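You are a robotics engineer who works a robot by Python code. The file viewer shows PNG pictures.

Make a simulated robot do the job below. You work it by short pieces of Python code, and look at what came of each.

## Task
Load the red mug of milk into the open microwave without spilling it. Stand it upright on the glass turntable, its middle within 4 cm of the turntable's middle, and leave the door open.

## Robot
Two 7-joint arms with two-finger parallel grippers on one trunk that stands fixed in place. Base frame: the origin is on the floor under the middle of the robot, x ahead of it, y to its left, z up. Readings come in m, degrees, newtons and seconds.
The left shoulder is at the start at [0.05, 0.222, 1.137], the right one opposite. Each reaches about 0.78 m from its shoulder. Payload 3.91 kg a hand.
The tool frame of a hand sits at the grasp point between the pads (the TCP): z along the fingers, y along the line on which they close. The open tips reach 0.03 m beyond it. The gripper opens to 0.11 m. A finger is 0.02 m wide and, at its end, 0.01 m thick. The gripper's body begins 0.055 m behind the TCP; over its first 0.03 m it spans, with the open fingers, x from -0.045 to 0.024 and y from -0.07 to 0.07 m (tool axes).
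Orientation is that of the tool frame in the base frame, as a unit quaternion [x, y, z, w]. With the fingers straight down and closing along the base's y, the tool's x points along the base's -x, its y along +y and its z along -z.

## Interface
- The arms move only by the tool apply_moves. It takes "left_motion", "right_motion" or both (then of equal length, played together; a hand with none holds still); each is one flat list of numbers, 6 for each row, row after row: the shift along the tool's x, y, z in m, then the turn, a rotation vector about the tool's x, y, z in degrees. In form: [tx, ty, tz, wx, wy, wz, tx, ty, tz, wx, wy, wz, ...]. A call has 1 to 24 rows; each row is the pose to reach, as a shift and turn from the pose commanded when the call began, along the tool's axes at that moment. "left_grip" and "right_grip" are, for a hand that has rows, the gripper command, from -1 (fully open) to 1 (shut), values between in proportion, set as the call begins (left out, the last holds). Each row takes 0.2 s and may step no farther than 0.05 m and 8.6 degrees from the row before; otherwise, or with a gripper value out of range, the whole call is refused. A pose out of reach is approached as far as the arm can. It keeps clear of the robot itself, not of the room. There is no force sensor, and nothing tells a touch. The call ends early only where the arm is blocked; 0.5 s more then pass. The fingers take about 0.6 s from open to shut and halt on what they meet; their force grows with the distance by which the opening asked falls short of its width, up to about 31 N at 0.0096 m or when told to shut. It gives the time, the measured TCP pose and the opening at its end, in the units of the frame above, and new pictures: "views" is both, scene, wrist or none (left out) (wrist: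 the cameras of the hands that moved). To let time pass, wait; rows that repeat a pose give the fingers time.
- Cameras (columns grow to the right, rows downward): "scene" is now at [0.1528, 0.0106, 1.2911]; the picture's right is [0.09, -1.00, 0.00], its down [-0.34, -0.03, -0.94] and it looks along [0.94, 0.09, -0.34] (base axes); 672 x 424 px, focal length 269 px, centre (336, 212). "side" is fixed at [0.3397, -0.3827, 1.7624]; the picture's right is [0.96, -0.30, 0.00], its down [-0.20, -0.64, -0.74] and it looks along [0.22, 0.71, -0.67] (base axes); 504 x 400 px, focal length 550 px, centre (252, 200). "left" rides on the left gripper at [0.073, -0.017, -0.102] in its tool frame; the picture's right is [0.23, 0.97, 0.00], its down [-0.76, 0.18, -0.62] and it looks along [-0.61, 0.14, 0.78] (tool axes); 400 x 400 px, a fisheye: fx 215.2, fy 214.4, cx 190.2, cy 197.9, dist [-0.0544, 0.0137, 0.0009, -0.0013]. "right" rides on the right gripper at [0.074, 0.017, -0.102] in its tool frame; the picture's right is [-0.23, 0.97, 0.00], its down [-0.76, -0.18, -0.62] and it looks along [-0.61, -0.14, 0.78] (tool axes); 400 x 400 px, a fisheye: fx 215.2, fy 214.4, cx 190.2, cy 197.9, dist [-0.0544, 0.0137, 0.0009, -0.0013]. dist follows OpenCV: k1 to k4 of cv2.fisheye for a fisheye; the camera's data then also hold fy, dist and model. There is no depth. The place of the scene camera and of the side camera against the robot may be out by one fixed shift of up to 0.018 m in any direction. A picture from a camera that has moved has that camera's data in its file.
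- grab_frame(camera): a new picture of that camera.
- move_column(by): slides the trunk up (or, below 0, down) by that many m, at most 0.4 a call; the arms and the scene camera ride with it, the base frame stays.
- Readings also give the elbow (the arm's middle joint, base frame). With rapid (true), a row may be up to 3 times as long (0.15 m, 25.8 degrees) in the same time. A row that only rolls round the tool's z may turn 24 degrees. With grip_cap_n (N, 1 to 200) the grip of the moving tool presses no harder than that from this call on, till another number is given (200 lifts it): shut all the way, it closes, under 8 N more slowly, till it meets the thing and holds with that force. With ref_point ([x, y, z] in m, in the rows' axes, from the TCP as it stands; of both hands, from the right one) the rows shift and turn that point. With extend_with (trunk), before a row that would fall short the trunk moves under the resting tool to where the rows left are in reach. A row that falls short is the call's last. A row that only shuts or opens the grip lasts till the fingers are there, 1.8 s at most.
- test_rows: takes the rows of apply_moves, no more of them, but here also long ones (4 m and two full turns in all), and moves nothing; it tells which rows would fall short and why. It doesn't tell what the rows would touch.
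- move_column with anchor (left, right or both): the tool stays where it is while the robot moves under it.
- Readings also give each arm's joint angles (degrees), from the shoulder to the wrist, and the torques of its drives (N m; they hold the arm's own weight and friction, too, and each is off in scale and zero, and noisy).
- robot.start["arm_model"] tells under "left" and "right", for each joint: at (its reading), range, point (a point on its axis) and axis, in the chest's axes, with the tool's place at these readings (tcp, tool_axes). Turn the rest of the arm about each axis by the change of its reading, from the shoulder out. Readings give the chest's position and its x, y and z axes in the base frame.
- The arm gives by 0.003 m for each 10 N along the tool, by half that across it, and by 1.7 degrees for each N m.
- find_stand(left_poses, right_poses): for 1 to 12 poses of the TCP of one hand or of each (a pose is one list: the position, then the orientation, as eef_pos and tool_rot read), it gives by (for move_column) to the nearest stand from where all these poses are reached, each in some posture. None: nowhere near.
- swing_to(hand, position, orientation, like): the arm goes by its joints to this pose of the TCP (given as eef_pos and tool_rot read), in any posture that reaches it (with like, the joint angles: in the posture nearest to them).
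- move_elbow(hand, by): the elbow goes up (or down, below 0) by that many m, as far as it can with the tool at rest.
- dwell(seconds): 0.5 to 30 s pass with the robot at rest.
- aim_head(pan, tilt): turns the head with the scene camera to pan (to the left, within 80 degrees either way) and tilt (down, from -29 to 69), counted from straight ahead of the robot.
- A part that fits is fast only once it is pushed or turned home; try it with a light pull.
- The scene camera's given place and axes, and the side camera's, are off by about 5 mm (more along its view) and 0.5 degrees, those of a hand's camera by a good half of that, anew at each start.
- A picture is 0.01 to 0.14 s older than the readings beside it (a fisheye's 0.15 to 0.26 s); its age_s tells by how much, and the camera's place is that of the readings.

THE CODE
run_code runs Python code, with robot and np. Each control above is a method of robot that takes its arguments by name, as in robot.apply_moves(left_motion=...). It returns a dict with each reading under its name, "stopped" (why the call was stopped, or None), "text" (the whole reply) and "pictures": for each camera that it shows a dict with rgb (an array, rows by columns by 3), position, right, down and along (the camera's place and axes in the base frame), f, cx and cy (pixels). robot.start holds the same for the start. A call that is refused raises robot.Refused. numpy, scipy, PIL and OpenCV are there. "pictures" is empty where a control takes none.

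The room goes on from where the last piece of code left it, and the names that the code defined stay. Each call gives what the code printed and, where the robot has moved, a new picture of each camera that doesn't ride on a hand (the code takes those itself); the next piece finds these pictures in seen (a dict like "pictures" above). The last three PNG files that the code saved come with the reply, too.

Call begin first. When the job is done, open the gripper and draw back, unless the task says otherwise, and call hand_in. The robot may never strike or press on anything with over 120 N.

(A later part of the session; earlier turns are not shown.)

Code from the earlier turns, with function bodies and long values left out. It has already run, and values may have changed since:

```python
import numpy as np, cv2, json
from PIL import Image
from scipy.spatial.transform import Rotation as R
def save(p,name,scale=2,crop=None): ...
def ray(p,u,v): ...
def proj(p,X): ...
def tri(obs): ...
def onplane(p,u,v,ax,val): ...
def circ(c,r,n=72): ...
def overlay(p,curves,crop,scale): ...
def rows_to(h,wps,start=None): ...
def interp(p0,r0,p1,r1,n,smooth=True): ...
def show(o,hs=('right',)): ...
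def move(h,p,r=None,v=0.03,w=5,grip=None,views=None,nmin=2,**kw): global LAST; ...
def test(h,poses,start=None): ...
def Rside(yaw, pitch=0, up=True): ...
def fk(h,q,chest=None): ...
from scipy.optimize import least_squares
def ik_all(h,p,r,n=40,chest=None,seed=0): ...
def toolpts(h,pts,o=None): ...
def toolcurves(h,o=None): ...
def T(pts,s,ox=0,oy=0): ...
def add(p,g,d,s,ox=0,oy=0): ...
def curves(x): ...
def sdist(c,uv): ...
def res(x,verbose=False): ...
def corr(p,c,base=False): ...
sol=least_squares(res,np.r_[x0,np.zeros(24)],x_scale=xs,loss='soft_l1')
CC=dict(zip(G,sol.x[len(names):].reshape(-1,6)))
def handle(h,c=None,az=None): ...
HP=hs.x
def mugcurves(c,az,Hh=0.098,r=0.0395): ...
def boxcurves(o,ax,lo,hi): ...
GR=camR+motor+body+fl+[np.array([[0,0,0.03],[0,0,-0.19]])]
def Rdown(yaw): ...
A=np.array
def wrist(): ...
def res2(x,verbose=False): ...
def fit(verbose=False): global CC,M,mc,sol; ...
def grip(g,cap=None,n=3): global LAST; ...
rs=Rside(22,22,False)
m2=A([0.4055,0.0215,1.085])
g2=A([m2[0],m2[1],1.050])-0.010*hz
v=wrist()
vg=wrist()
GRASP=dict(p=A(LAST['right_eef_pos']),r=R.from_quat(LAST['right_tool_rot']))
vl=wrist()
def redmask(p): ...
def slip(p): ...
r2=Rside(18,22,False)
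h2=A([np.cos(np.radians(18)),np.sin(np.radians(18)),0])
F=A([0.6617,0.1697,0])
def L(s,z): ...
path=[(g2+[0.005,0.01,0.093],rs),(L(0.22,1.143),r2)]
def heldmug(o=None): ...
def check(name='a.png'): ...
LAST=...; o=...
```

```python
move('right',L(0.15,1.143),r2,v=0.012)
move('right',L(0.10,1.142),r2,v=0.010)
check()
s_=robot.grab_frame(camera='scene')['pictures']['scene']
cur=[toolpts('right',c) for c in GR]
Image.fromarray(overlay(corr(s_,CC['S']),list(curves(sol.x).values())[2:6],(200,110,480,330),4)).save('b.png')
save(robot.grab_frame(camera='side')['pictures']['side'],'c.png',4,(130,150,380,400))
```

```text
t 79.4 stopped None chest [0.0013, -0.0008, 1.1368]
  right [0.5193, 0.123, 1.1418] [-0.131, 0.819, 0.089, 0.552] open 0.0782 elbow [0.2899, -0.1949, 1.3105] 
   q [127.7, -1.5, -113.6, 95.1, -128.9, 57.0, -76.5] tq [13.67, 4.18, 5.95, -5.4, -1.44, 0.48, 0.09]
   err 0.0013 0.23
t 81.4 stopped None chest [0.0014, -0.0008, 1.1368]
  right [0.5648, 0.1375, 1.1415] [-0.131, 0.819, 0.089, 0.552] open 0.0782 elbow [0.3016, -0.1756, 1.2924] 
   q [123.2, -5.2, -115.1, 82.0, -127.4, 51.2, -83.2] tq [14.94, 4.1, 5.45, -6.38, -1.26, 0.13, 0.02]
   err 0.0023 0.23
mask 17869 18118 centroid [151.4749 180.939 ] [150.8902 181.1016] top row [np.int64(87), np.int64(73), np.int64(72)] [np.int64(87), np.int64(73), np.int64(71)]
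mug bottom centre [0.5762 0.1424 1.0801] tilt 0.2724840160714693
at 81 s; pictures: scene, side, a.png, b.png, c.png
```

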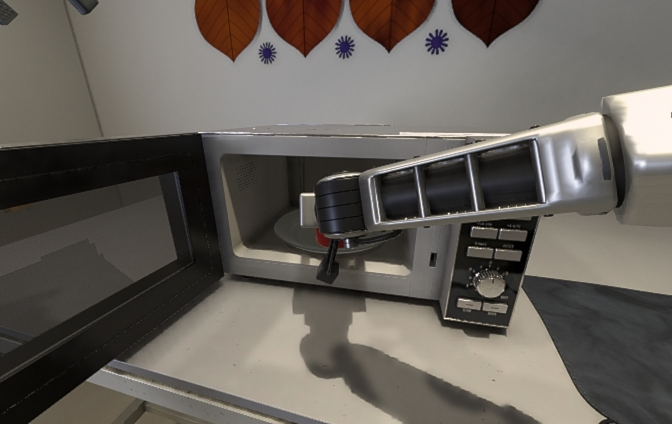

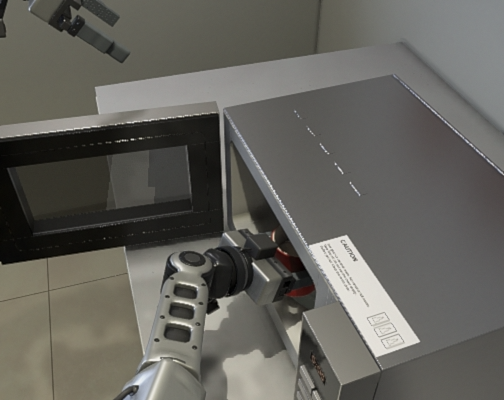

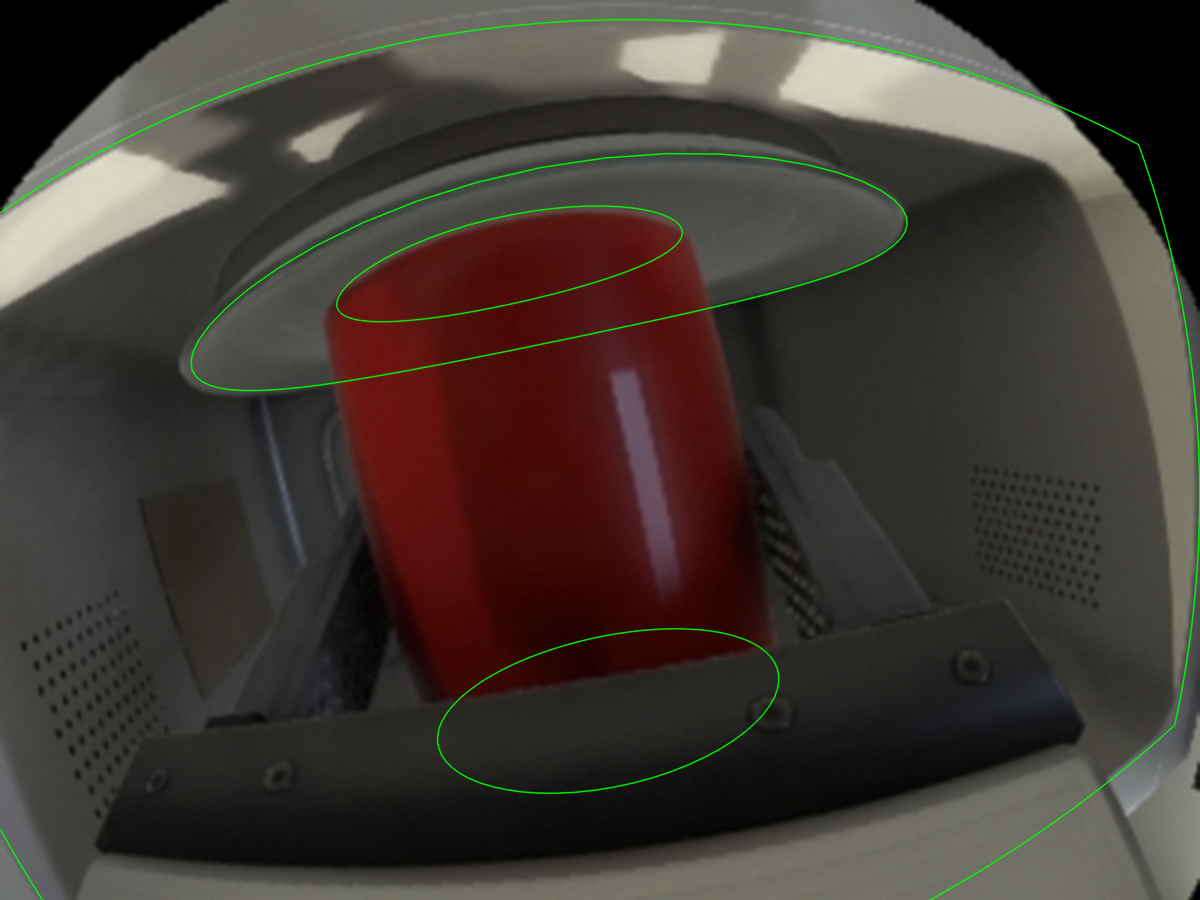

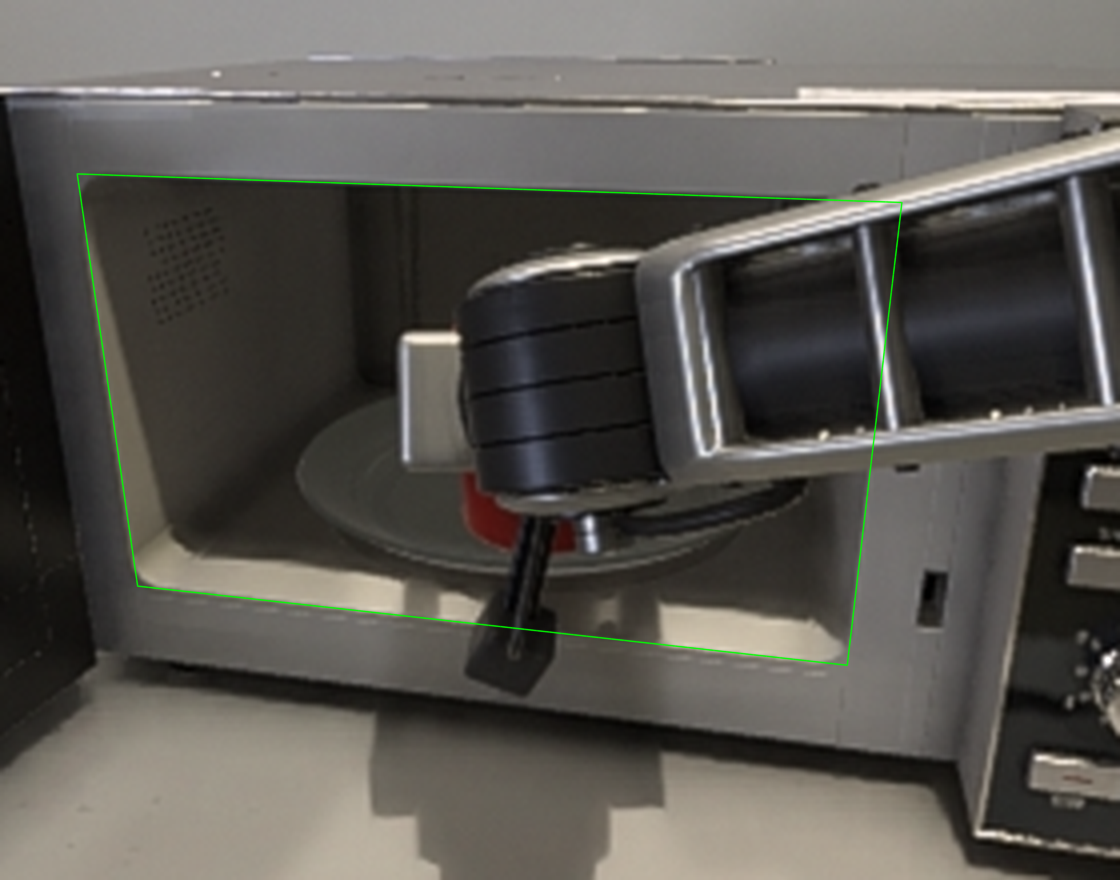

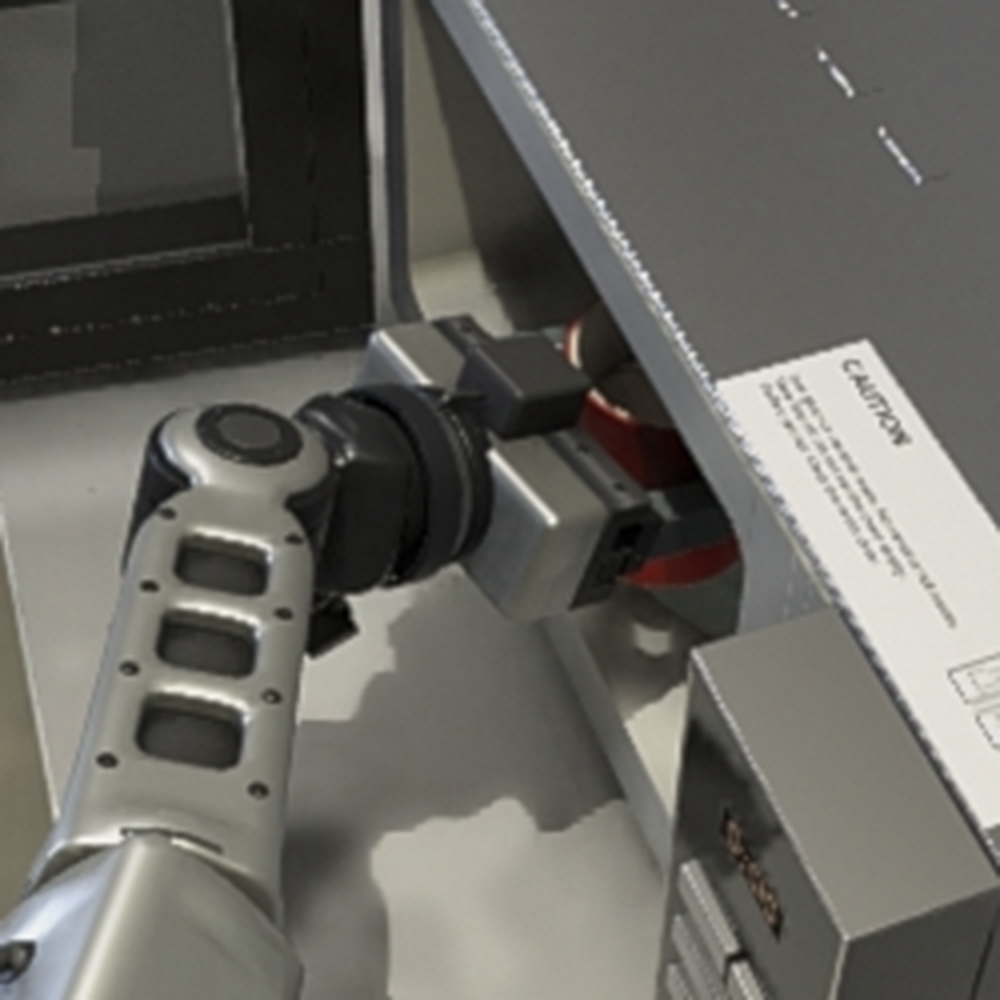

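```python
F=A([0.6617,0.168,0])
move('right',L(0.065,1.137),r2,v=0.008)
move('right',L(0.03,1.131),r2,v=0.008)
check()
s_=robot.grab_frame(camera='scene')['pictures']['scene']
Image.fromarray(overlay(corr(s_,CC['S']),list(curves(sol.x).values())[2:6],(200,110,480,330),4)).save('b.png')
save(robot.grab_frame(camera='side')['pictures']['side'],'c.png',4,(130,150,380,400))
```

```text
t 83.8 stopped None chest [0.0013, -0.0008, 1.1368]
  right [0.5976, 0.1478, 1.1367] [-0.131, 0.818, 0.09, 0.553] open 0.0782 elbow [0.3077, -0.1596, 1.2731] 
   q [119.5, -8.4, -116.0, 71.6, -125.5, 46.9, -88.8] tq [16.01, 4.29, 5.53, -5.71, -1.25, 0.1, 0.07]
   err 0.0023 0.35
t 85.6 stopped None chest [0.0015, -0.0008, 1.1368]
  right [0.6322, 0.1587, 1.1294] [-0.131, 0.818, 0.09, 0.553] open 0.0782 elbow [0.3148, -0.143, 1.247] 
   q [114.7, -12.9, -116.7, 58.4, -122.1, 42.3, -96.5] tq [17.24, 4.15, 4.94, -5.8, -1.24, -0.07, 0.09]
   err 0.0019 0.35
mask 17869 17316 centroid [151.4749 180.939 ] [149.4373 179.5712] top row [np.int64(87), np.int64(73), np.int64(72)] [np.int64(87), np.int64(73), np.int64(71)]
mug bottom centre [0.6437 0.1637 1.068 ] tilt 0.2702444978913339
at 86 s; pictures: scene, side, a.png, b.png, c.png
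```

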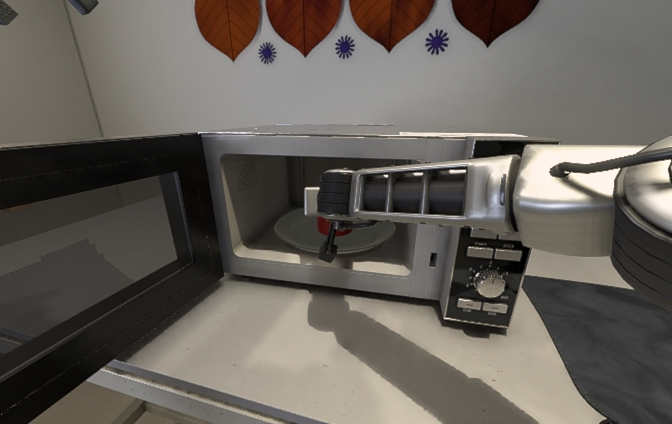

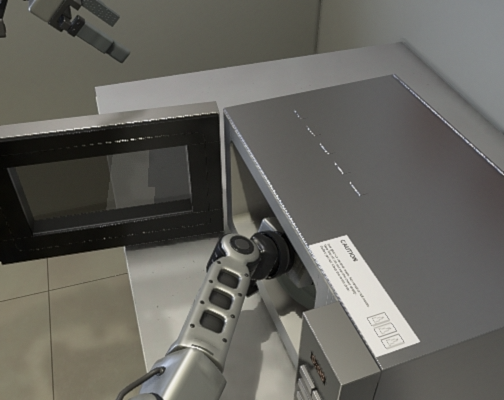

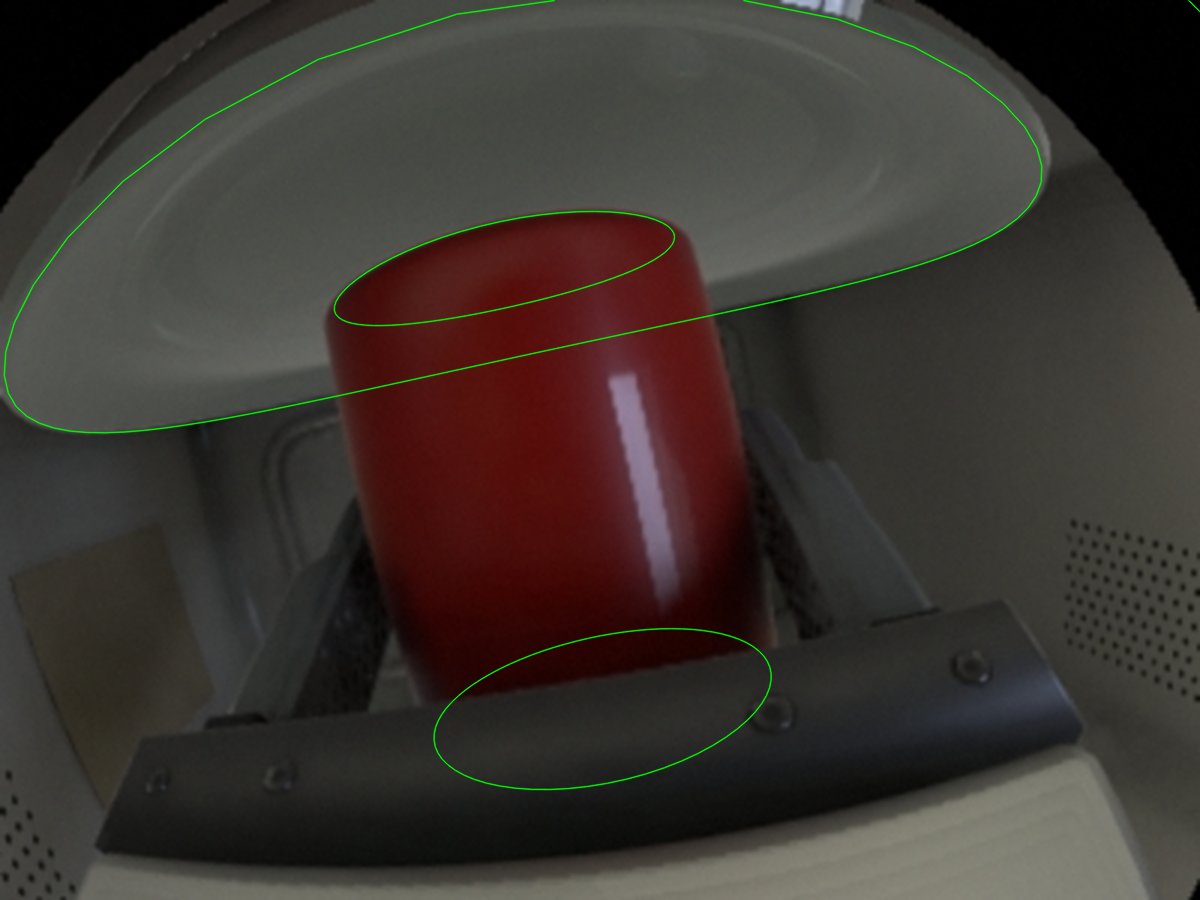

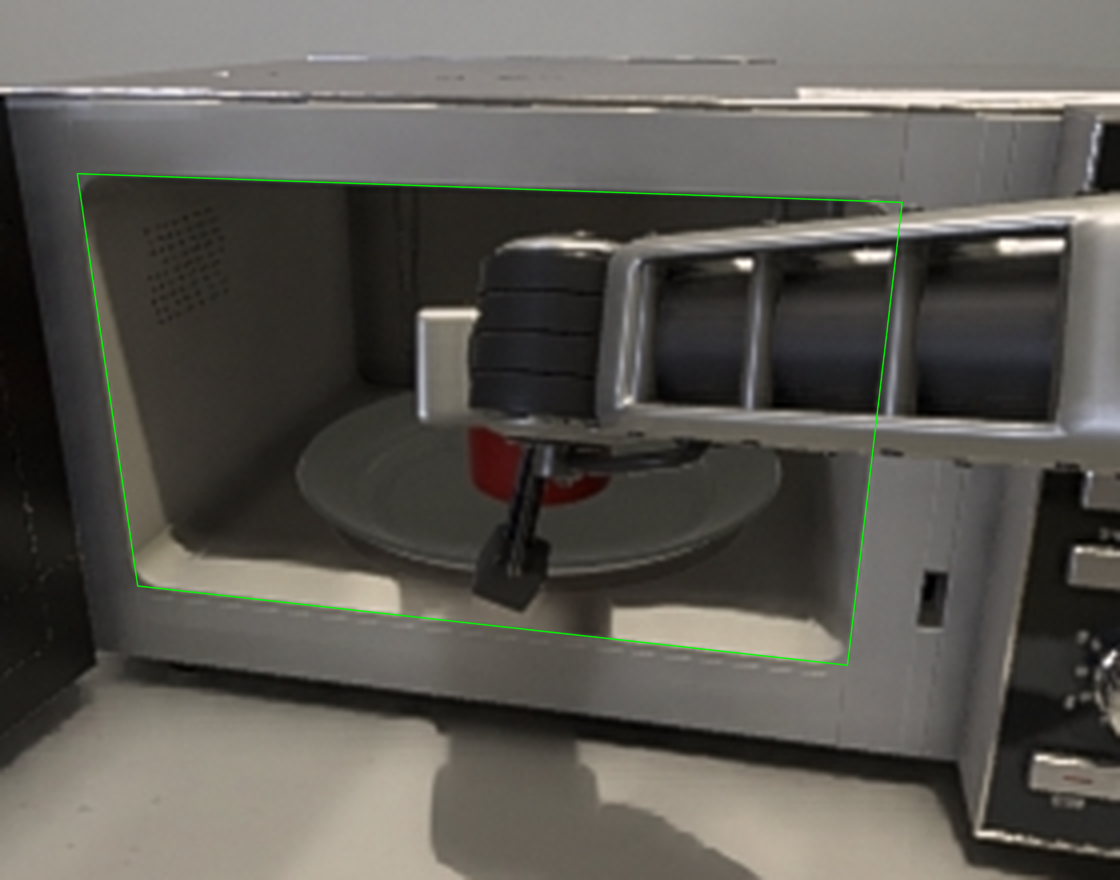

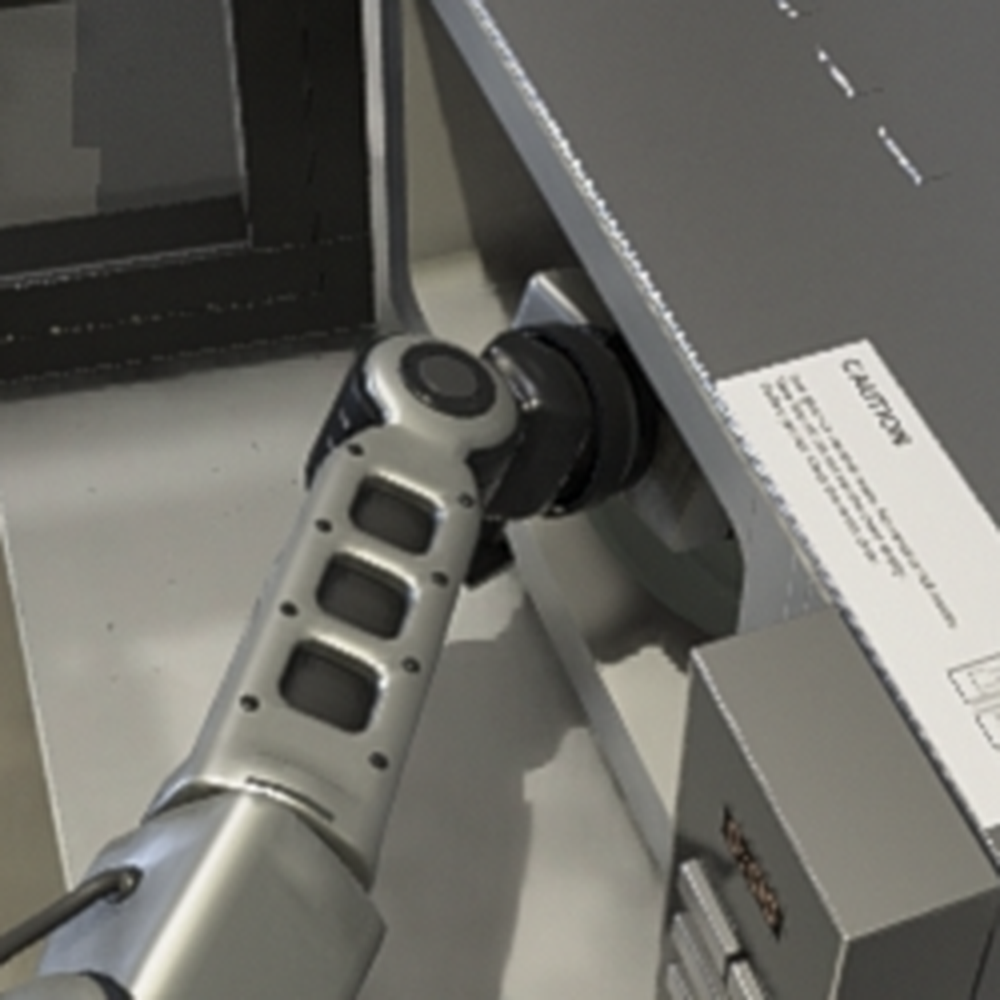

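```python
v=wrist()
uv=T([(160,228),(250,135),(400,60),(560,24),(700,22),(820,52),(880,150),(850,205),(160,335),(210,350)],3)
s=least_squares(lambda c:sdist(proj(corr(v,CC['R']),circ([c[0],c[1],c[2]],c[3],240)),uv).tolist()+[(c[0]-0.684)/0.001,(c[1]-0.176)/0.001],[0.684,0.176,1.056,0.1],x_scale=0.01)
print(s.x,np.round(s.fun,1))
move('right',L(0.0,1.127),r2,v=0.006)
check()
s_=robot.grab_frame(camera='scene')['pictures']['scene']
save(s_,'b.png',4,(200,110,480,330))
save(robot.grab_frame(camera='side')['pictures']['side'],'c.png',4,(130,150,380,400))
```

```text
[0.6838 0.177  1.0465 0.1038] [-2.2 -1.  -1.  -0.1  2.1  3.9 -3.2  1.   0.9  1.8 -0.2  1. ]
t 87.4 stopped None chest [0.0015, -0.0007, 1.1368]
  right [0.6606, 0.1675, 1.1263] [-0.131, 0.818, 0.089, 0.553] open 0.0782 elbow [0.3132, -0.1129, 1.2222] 
   q [109.5, -17.9, -116.3, 43.7, -117.0, 38.4, -107.0] tq [17.03, 2.93, 4.24, -5.13, -0.95, -0.59, 0.04]
   err 0.0014 0.26
mask 17869 17119 centroid [151.4749 180.939 ] [149.3783 179.5514] top row [np.int64(87), np.int64(73), np.int64(72)] [np.int64(87), np.int64(73), np.int64(71)]
mug bottom centre [0.6721 0.1724 1.0649] tilt 0.33896619509113296
at 87 s; pictures: scene, side, a.png, b.png, c.png
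```

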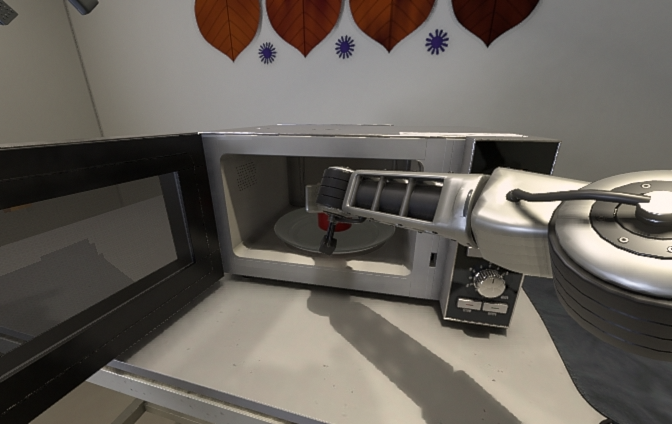

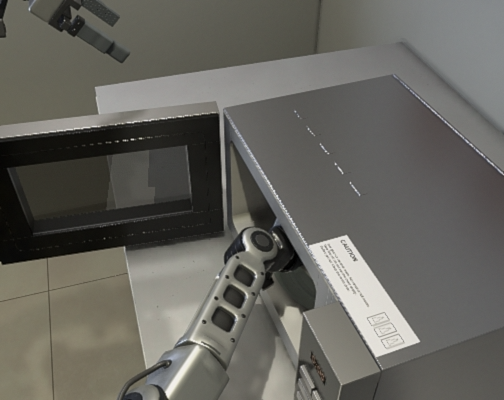

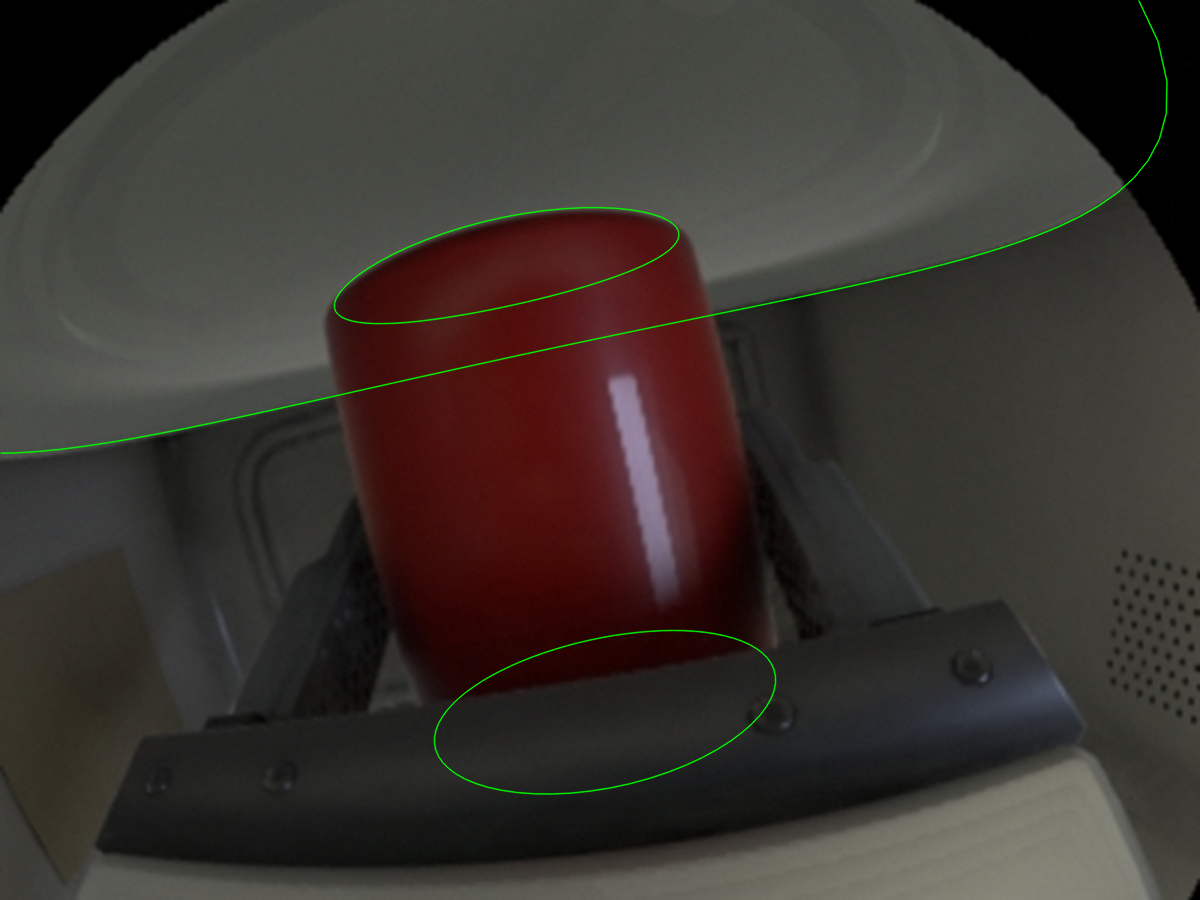

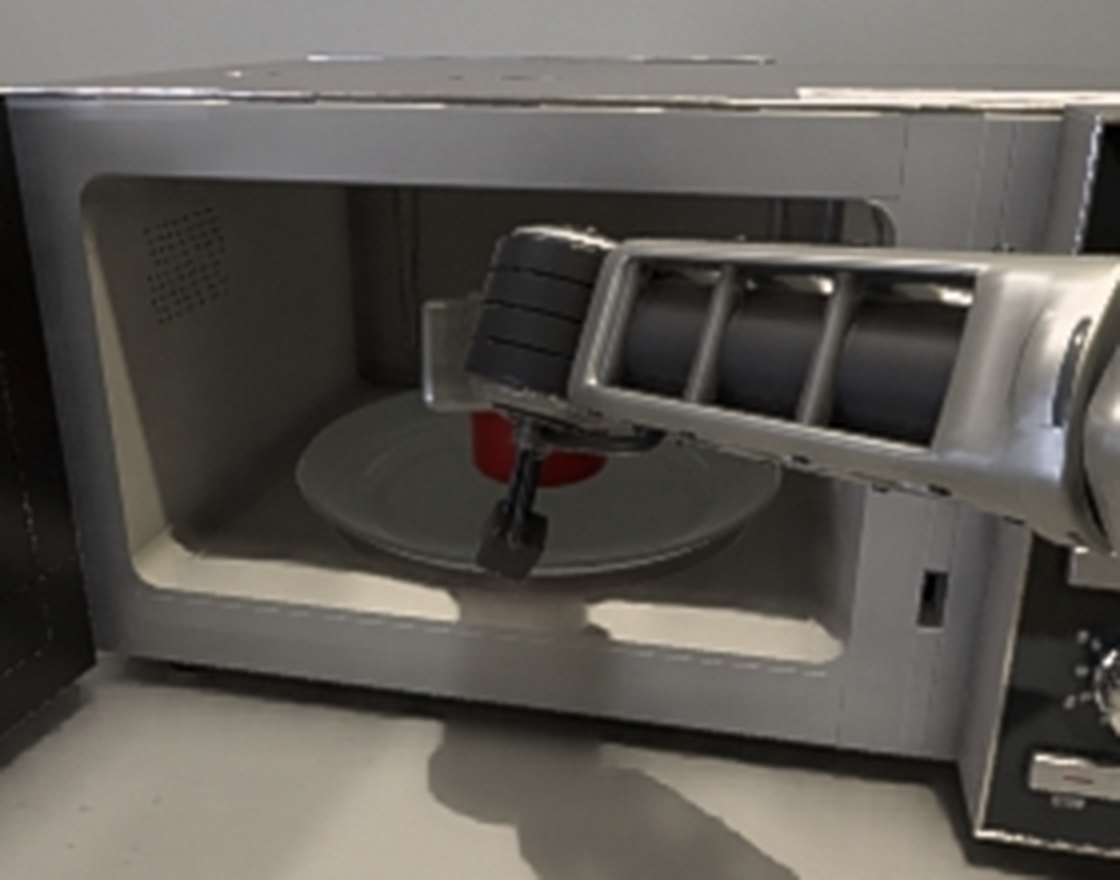

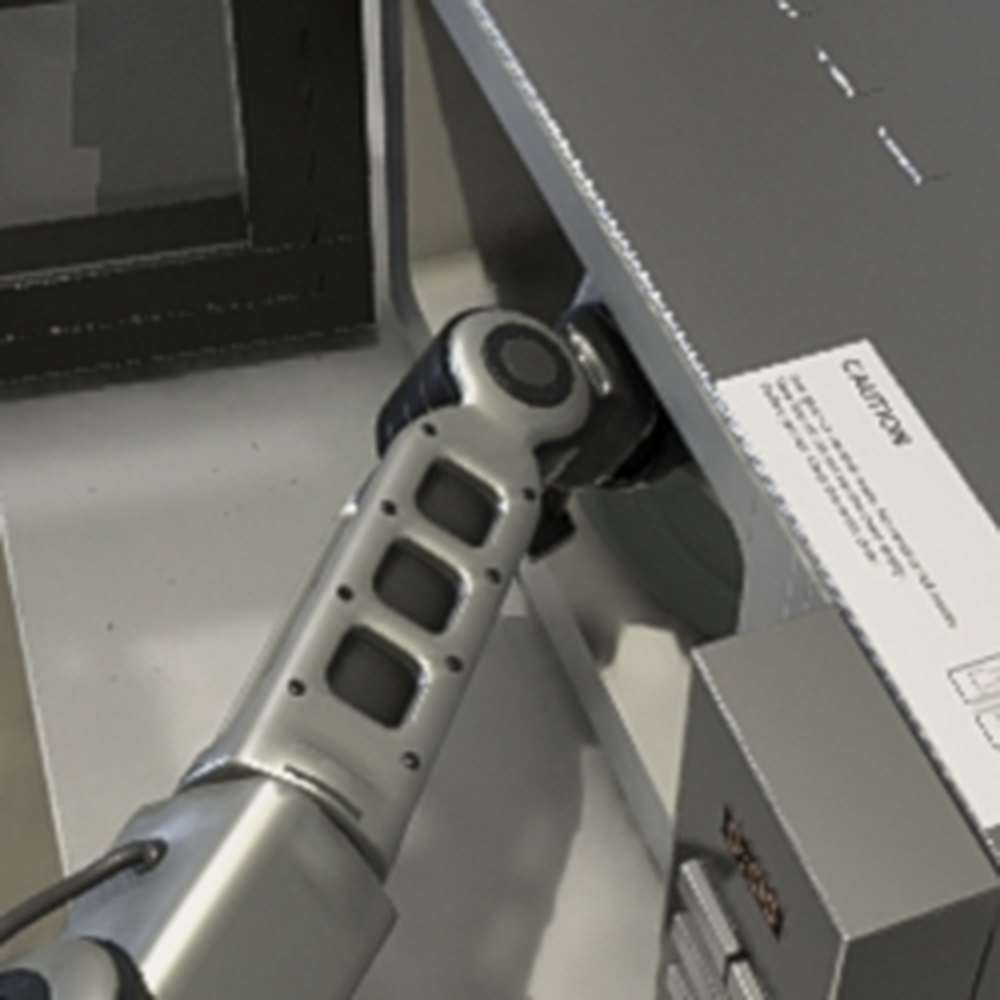

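```python
def zforce(o,ref):
    _,_,pts,axs=fk('right',o['right_joint angles'],o['chest position'])
    X=heldmug(o)(m2-[0,0,0.096])[0]
    J=np.cross(axs,X-pts)[:,2]
    w=1/A([0.5,0.5,0.35,0.35,0.08,0.08,0.08])
    d=A(o['right_joint torques'])-ref
    return -float((J*w)@(d*w)/((J*w)@(J*w)))
z=1.125
move('right',L(0,z),r2,v=0.002)
ref=A(LAST['right_joint torques'])
while z>1.1105:
    z-=0.002
    o=move('right',L(0,z),r2,v=0.002)
    fz=zforce(o,ref); print('   cmd z',round(z,4),'meas',o['right_eef_pos'][2],'upward force est',round(fz,2))
    if fz>2.5: break
check()
```

```text
t 88.1 stopped None chest [0.0015, -0.0008, 1.1368]
  right [0.6584, 0.1668, 1.1256] [-0.13, 0.819, 0.089, 0.552] open 0.0782 elbow [0.3157, -0.114, 1.2208] 
   q [109.6, -17.8, -116.5, 44.4, -117.5, 38.5, -106.1] tq [17.24, 3.65, 3.69, -5.49, -1.08, -0.53, 0.1]
   err 0.0036 0.18
t 88.8 stopped None chest [0.0015, -0.0007, 1.1368]
  right [0.6597, 0.1672, 1.1239] [-0.13, 0.819, 0.089, 0.552] open 0.0782 elbow [0.3163, -0.1143, 1.2185] 
   q [109.3, -17.9, -116.7, 44.2, -117.6, 38.3, -106.1] tq [17.2, 2.69, 3.75, -5.89, -1.05, -0.49, 0.1]
   err 0.0023 0.18
   cmd z 1.123 meas 1.1239 upward force est 0.1
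t 89.5 stopped None chest [0.0014, -0.0008, 1.1368]
  right [0.6601, 0.1673, 1.1195] [-0.132, 0.819, 0.09, 0.552] open 0.0782 elbow [0.3142, -0.1154, 1.2197] 
   q [109.1, -17.9, -116.9, 44.3, -118.0, 38.2, -105.6] tq [17.9, 3.65, 3.85, -5.42, -1.07, -0.45, 0.08]
   err 0.0023 0.39
   cmd z 1.121 meas 1.1195 upward force est -0.18
t 90.2 stopped None chest [0.0011, -0.0008, 1.1369]
  right [0.6603, 0.1668, 1.1195] [-0.13, 0.818, 0.09, 0.553] open 0.0782 elbow [0.3179, -0.1126, 1.2194] 
   q [109.0, -17.8, -116.9, 44.3, -118.1, 38.1, -105.5] tq [15.62, 2.75, 3.83, -5.1, -0.78, -0.41, 0.0]
   err 0.0019 0.32
   cmd z 1.119 meas 1.1195 upward force est 2.39
t 90.7 stopped None chest [0.0009, -0.001, 1.137]
  right [0.6615, 0.1671, 1.1195] [-0.129, 0.817, 0.089, 0.555] open 0.0782 elbow [0.3179, -0.1126, 1.2194] 
   q [109.0, -17.8, -117.1, 44.6, -118.8, 38.2, -104.6] tq [11.47, 1.25, 2.76, -2.07, -0.12, -0.19, 0.03]
   err 0.0027 0.42
   cmd z 1.117 meas 1.1195 upward force est 9.17
mask 17869 16931 centroid [151.4749 180.939 ] [148.8476 179.3267] top row [np.int64(87), np.int64(73), np.int64(72)] [np.int64(87), np.int64(73), np.int64(72)]
mug bottom centre [0.6733 0.1721 1.0582] tilt 0.48169359321134797
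at 91 s; pictures: scene, side, a.png
```

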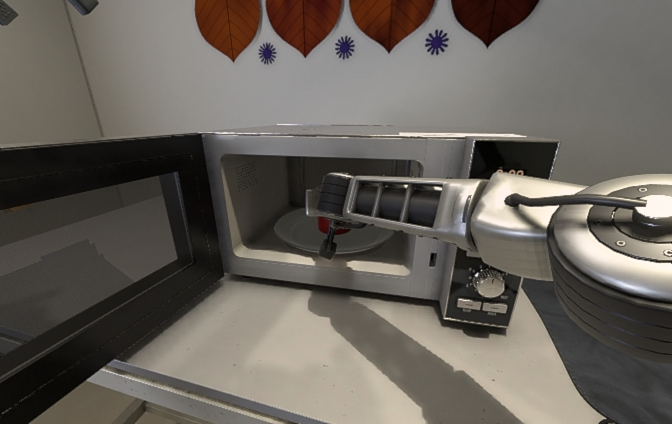

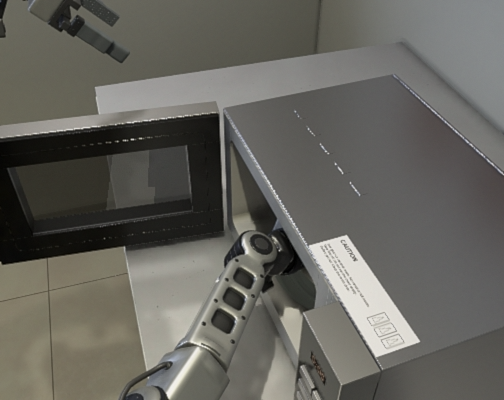

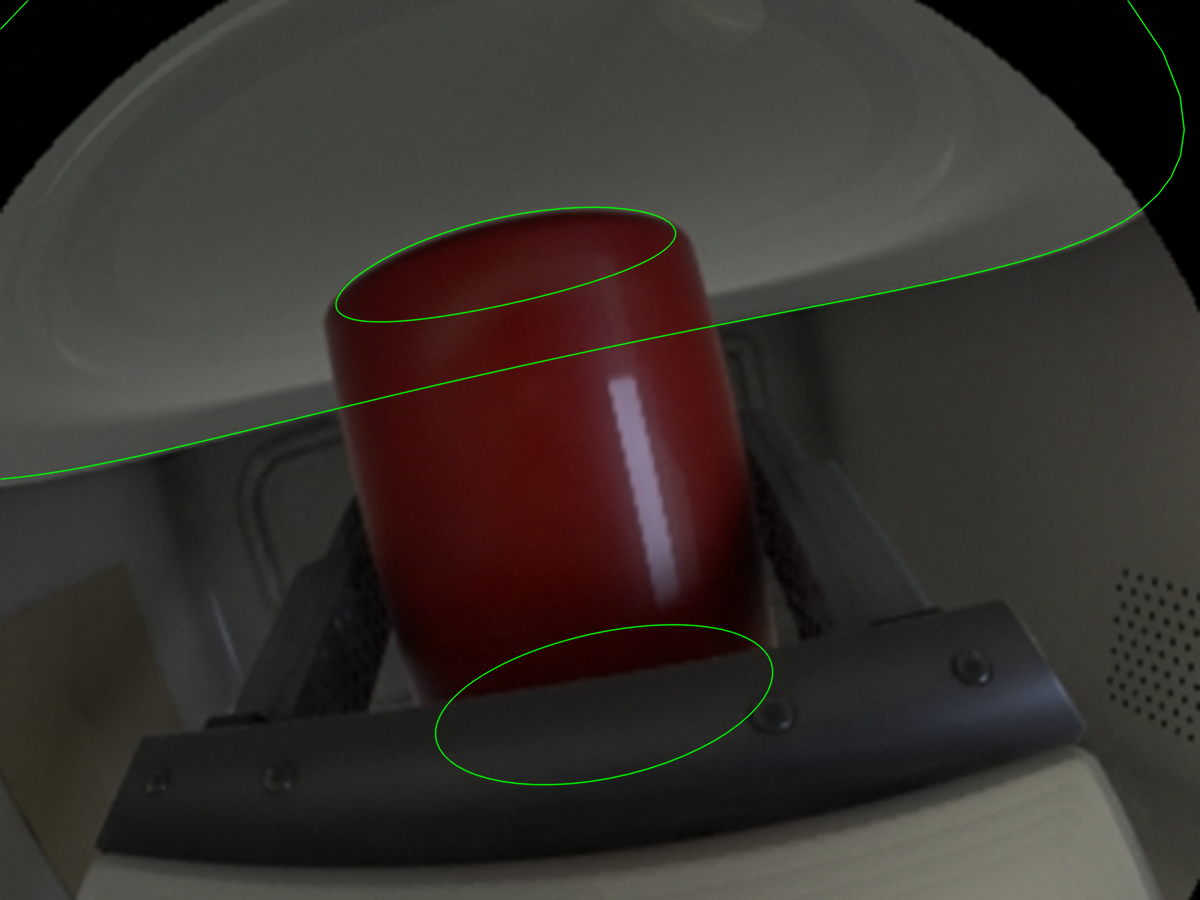

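```python
move('right',L(0,1.1185),r2,v=0.002)
grip(-0.52,n=3)
grip(-1,n=3)
va=wrist()
move('right',L(0.05,1.123),r2,v=0.008)
vb=wrist()
Image.fromarray(np.hstack([va['rgb'][:300],vb['rgb'][:300]])).resize((1600,600),Image.LANCZOS).save('a.png')
```

```text
t 91.2 stopped None chest [0.0011, -0.0009, 1.1368]
  right [0.6615, 0.1672, 1.1195] [-0.129, 0.818, 0.089, 0.554] open 0.0782 elbow [0.3179, -0.1126, 1.2194] 
   q [109.1, -17.8, -117.0, 44.6, -118.7, 38.2, -104.7] tq [12.66, 1.79, 2.99, -2.46, -0.15, -0.09, 0.01]
   err 0.0013 0.29
t 93.0 stopped None chest [0.001, -0.0009, 1.1368]
  right [0.6598, 0.1669, 1.1176] [-0.129, 0.82, 0.088, 0.551] open 0.0839 elbow [0.3152, -0.114, 1.2181] 
   q [108.7, -18.1, -116.9, 44.0, -118.0, 38.3, -105.5] tq [13.86, 2.24, 3.03, -4.57, -0.52, -0.3, 0.05]
t 94.0 stopped None chest [0.001, -0.0009, 1.1368]
  right [0.6598, 0.167, 1.1175] [-0.129, 0.82, 0.088, 0.551] open 0.1101 elbow [0.3152, -0.114, 1.2181] 
   q [108.7, -18.1, -116.9, 44.0, -118.0, 38.3, -105.6] tq [14.28, 2.19, 3.47, -4.22, -0.53, -0.22, 0.06]
t 96.4 stopped None chest [0.001, -0.0009, 1.137]
  right [0.6121, 0.1512, 1.1223] [-0.129, 0.82, 0.089, 0.551] open 0.1101 elbow [0.3138, -0.1491, 1.259] 
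   q [117.2, -10.8, -118.2, 66.6, -125.1, 44.3, -89.2] tq [13.69, 3.3, 4.17, -4.05, -0.52, 0.08, 0.0]
   err 0.0025 0.28
at 96 s; pictures: scene, side, a.png
```

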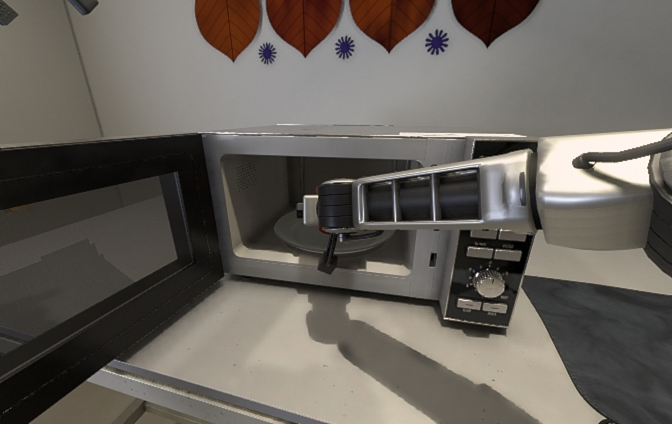

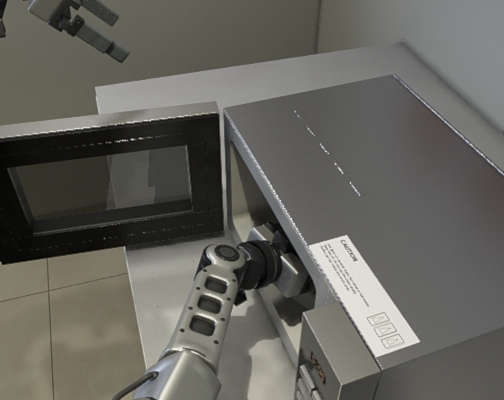

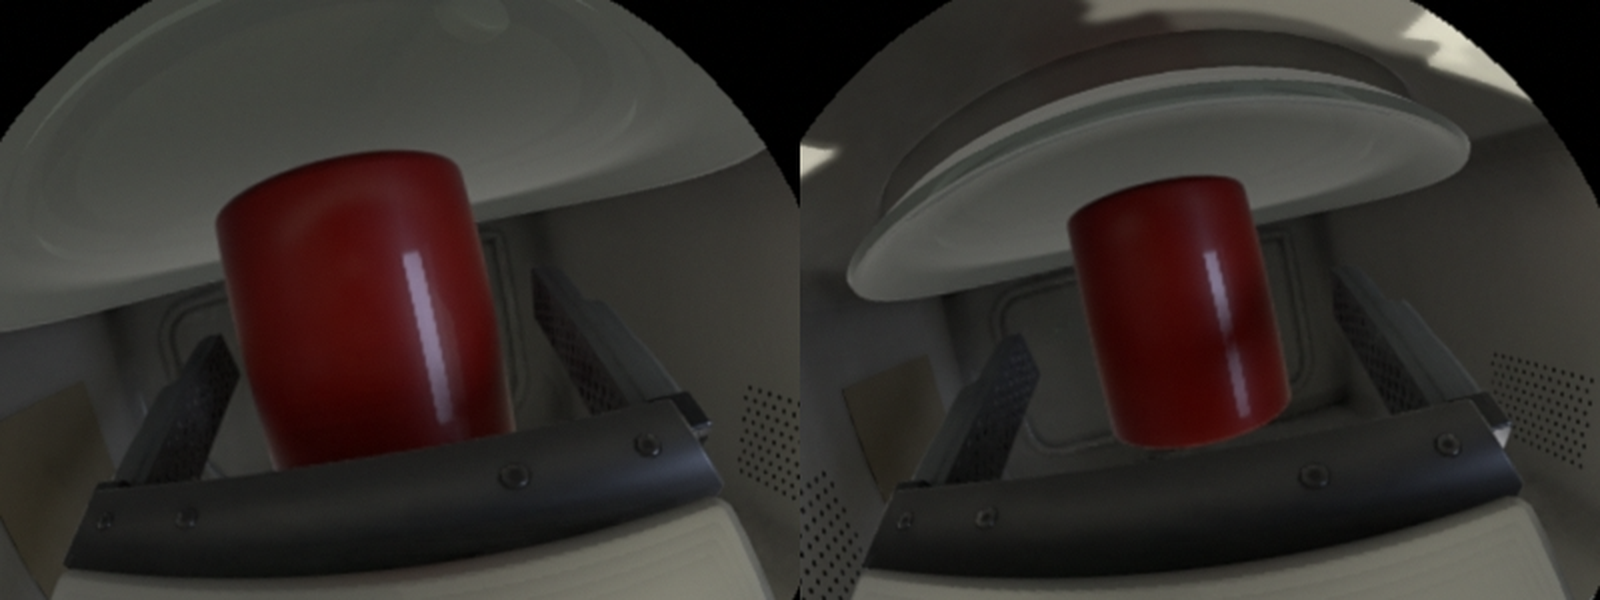

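```python
move('right',L(0.22,1.135),r2,v=0.02)
vc=wrist()
path=[(A([0.40,0.03,1.17]),Rside(18,40,False)),(A([0.37,-0.12,1.17]),Rside(10,55,False))]
o=test('right',path)
move('right',*path[0],v=0.025); vd=wrist()
if 'every row' in o['text']: move('right',*path[1],v=0.025)
o=robot.aim_head(pan=20,tilt=25); LAST=o; se=o['pictures']['scene']
m3=A([0.673,0.172,1.154])
cur=mugcurves(m3,HP[0]-102,0.096)[:2]+[circ([0.684,0.176,1.066],0.134),circ([0.684,0.176,1.058],0.04)]
Image.fromarray(overlay(corr(se,CC['S']),cur,(270,140,500,300),5)).save('a.png')
Image.fromarray(overlay(corr(vd,CC['R']),cur,(100,70,320,230),5)).save('b.png')
save(se,'c.png',5,(270,140,500,300))
```

```text
t 99.6 stopped None chest [0.0002, -0.0002, 1.1374]
  right [0.4503, 0.0993, 1.1352] [-0.128, 0.819, 0.088, 0.552] open 0.1101 elbow [0.2725, -0.2101, 1.3352] 
   q [132.8, 1.8, -111.6, 111.8, -129.3, 65.4, -66.8] tq [9.7, 2.86, 4.26, -4.17, -0.65, 0.34, 0.05]
   err 0.0023 0.21
every row is in reach
t 101.1 stopped None chest [0.0003, -0.0003, 1.1374]
  right [0.3991, 0.0292, 1.1701] [-0.145, 0.895, 0.067, 0.416] open 0.1101 elbow [0.2359, -0.2961, 1.3583] 
   q [140.6, 18.2, -103.3, 118.9, -97.2, 64.3, -90.2] tq [7.48, 1.47, 4.2, -5.08, -0.58, 0.09, 0.02]
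   err 0.0012 0.42
t 103.4 stopped None chest [-0.0005, -0.0009, 1.1359]
  right [0.368, -0.122, 1.1697] [-0.085, 0.949, 0.025, 0.302] open 0.1101 elbow [0.183, -0.4187, 1.3192] 
   q [145.7, 44.8, -105.2, 127.9, -77.3, 75.3, -108.6] tq [7.19, -2.15, 4.17, -4.98, -0.4, -0.05, 0.07]
   err 0.0028 0.4
at 104 s; pictures: scene, side, a.png, b.png, c.png
```

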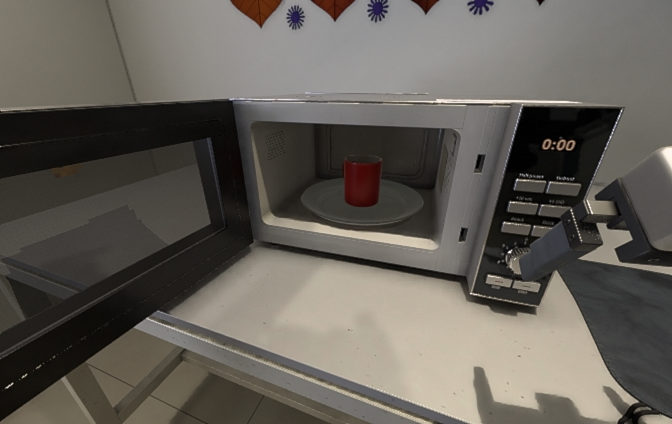

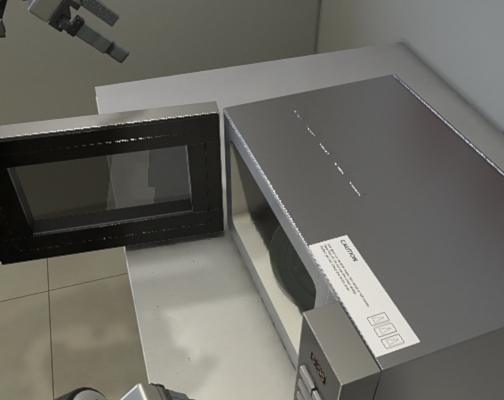

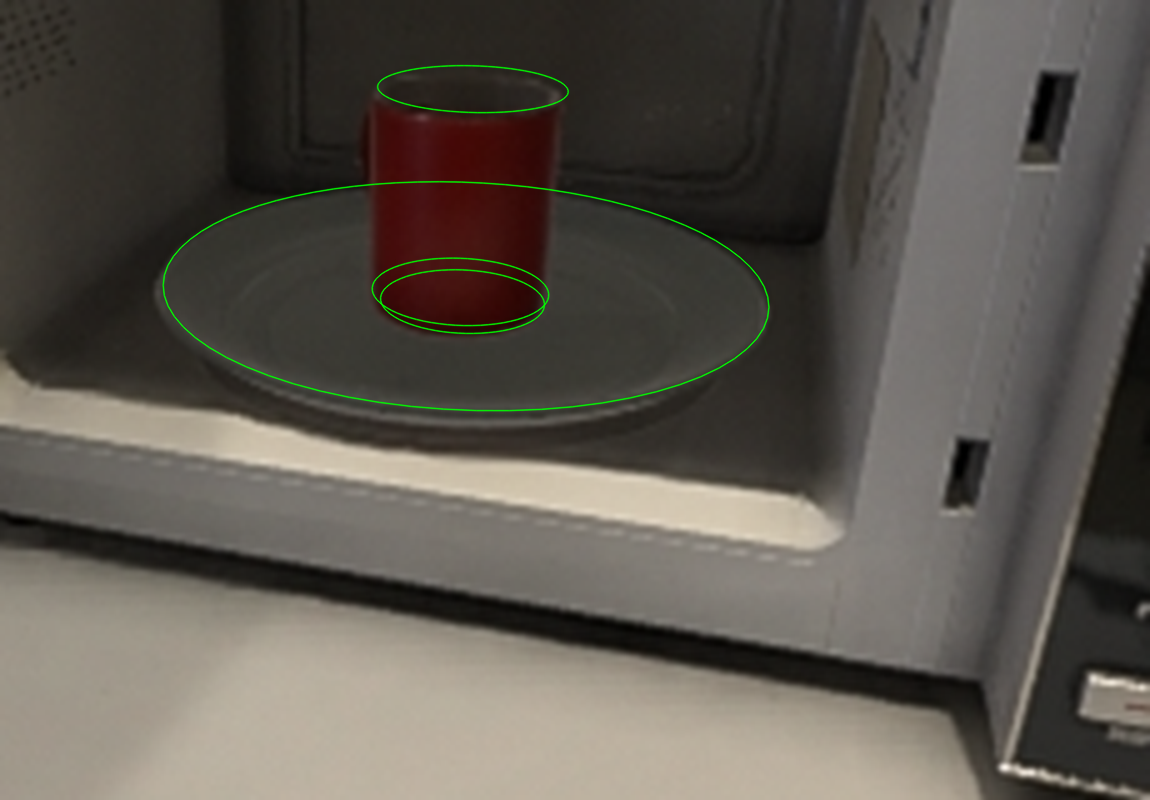

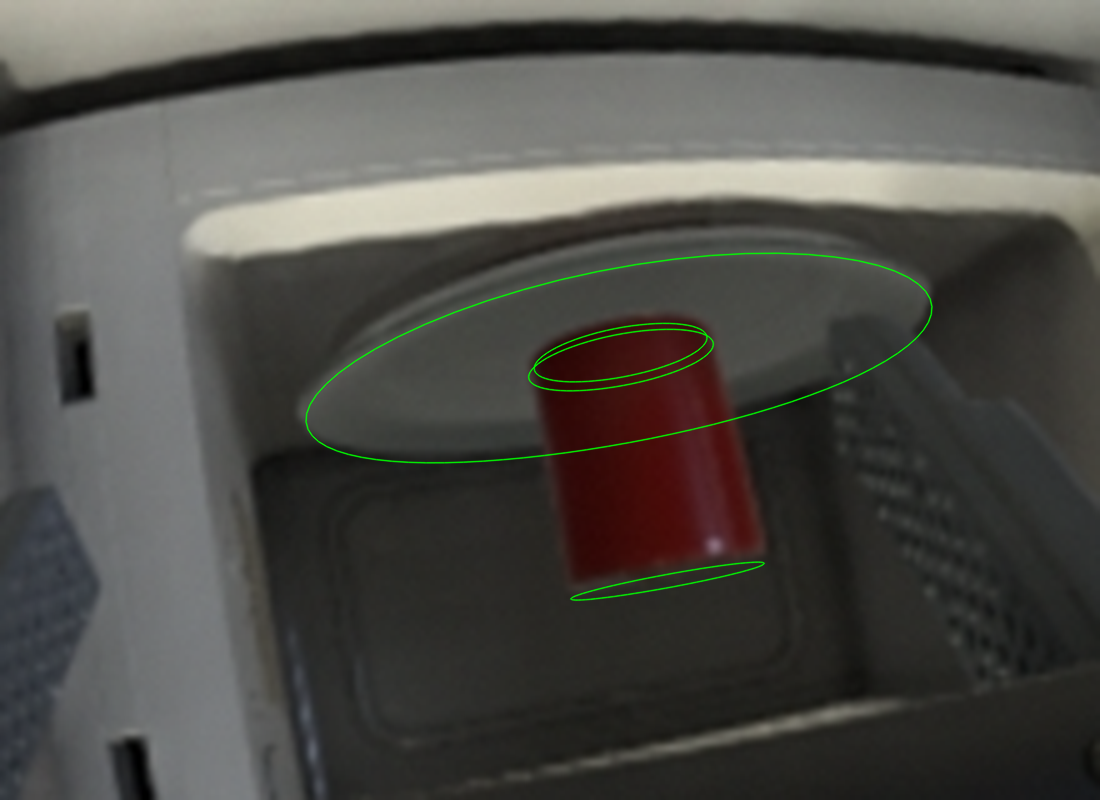

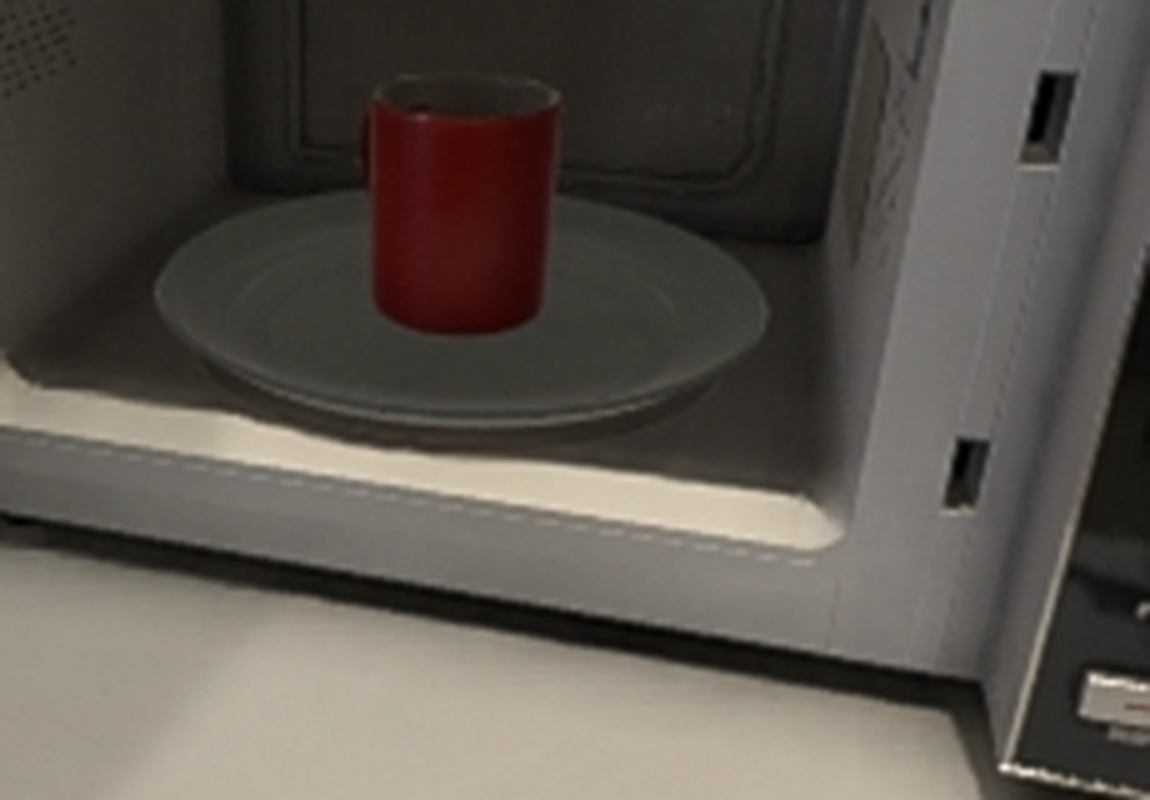

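Request:
hand_in()

```text
Handed in.
```

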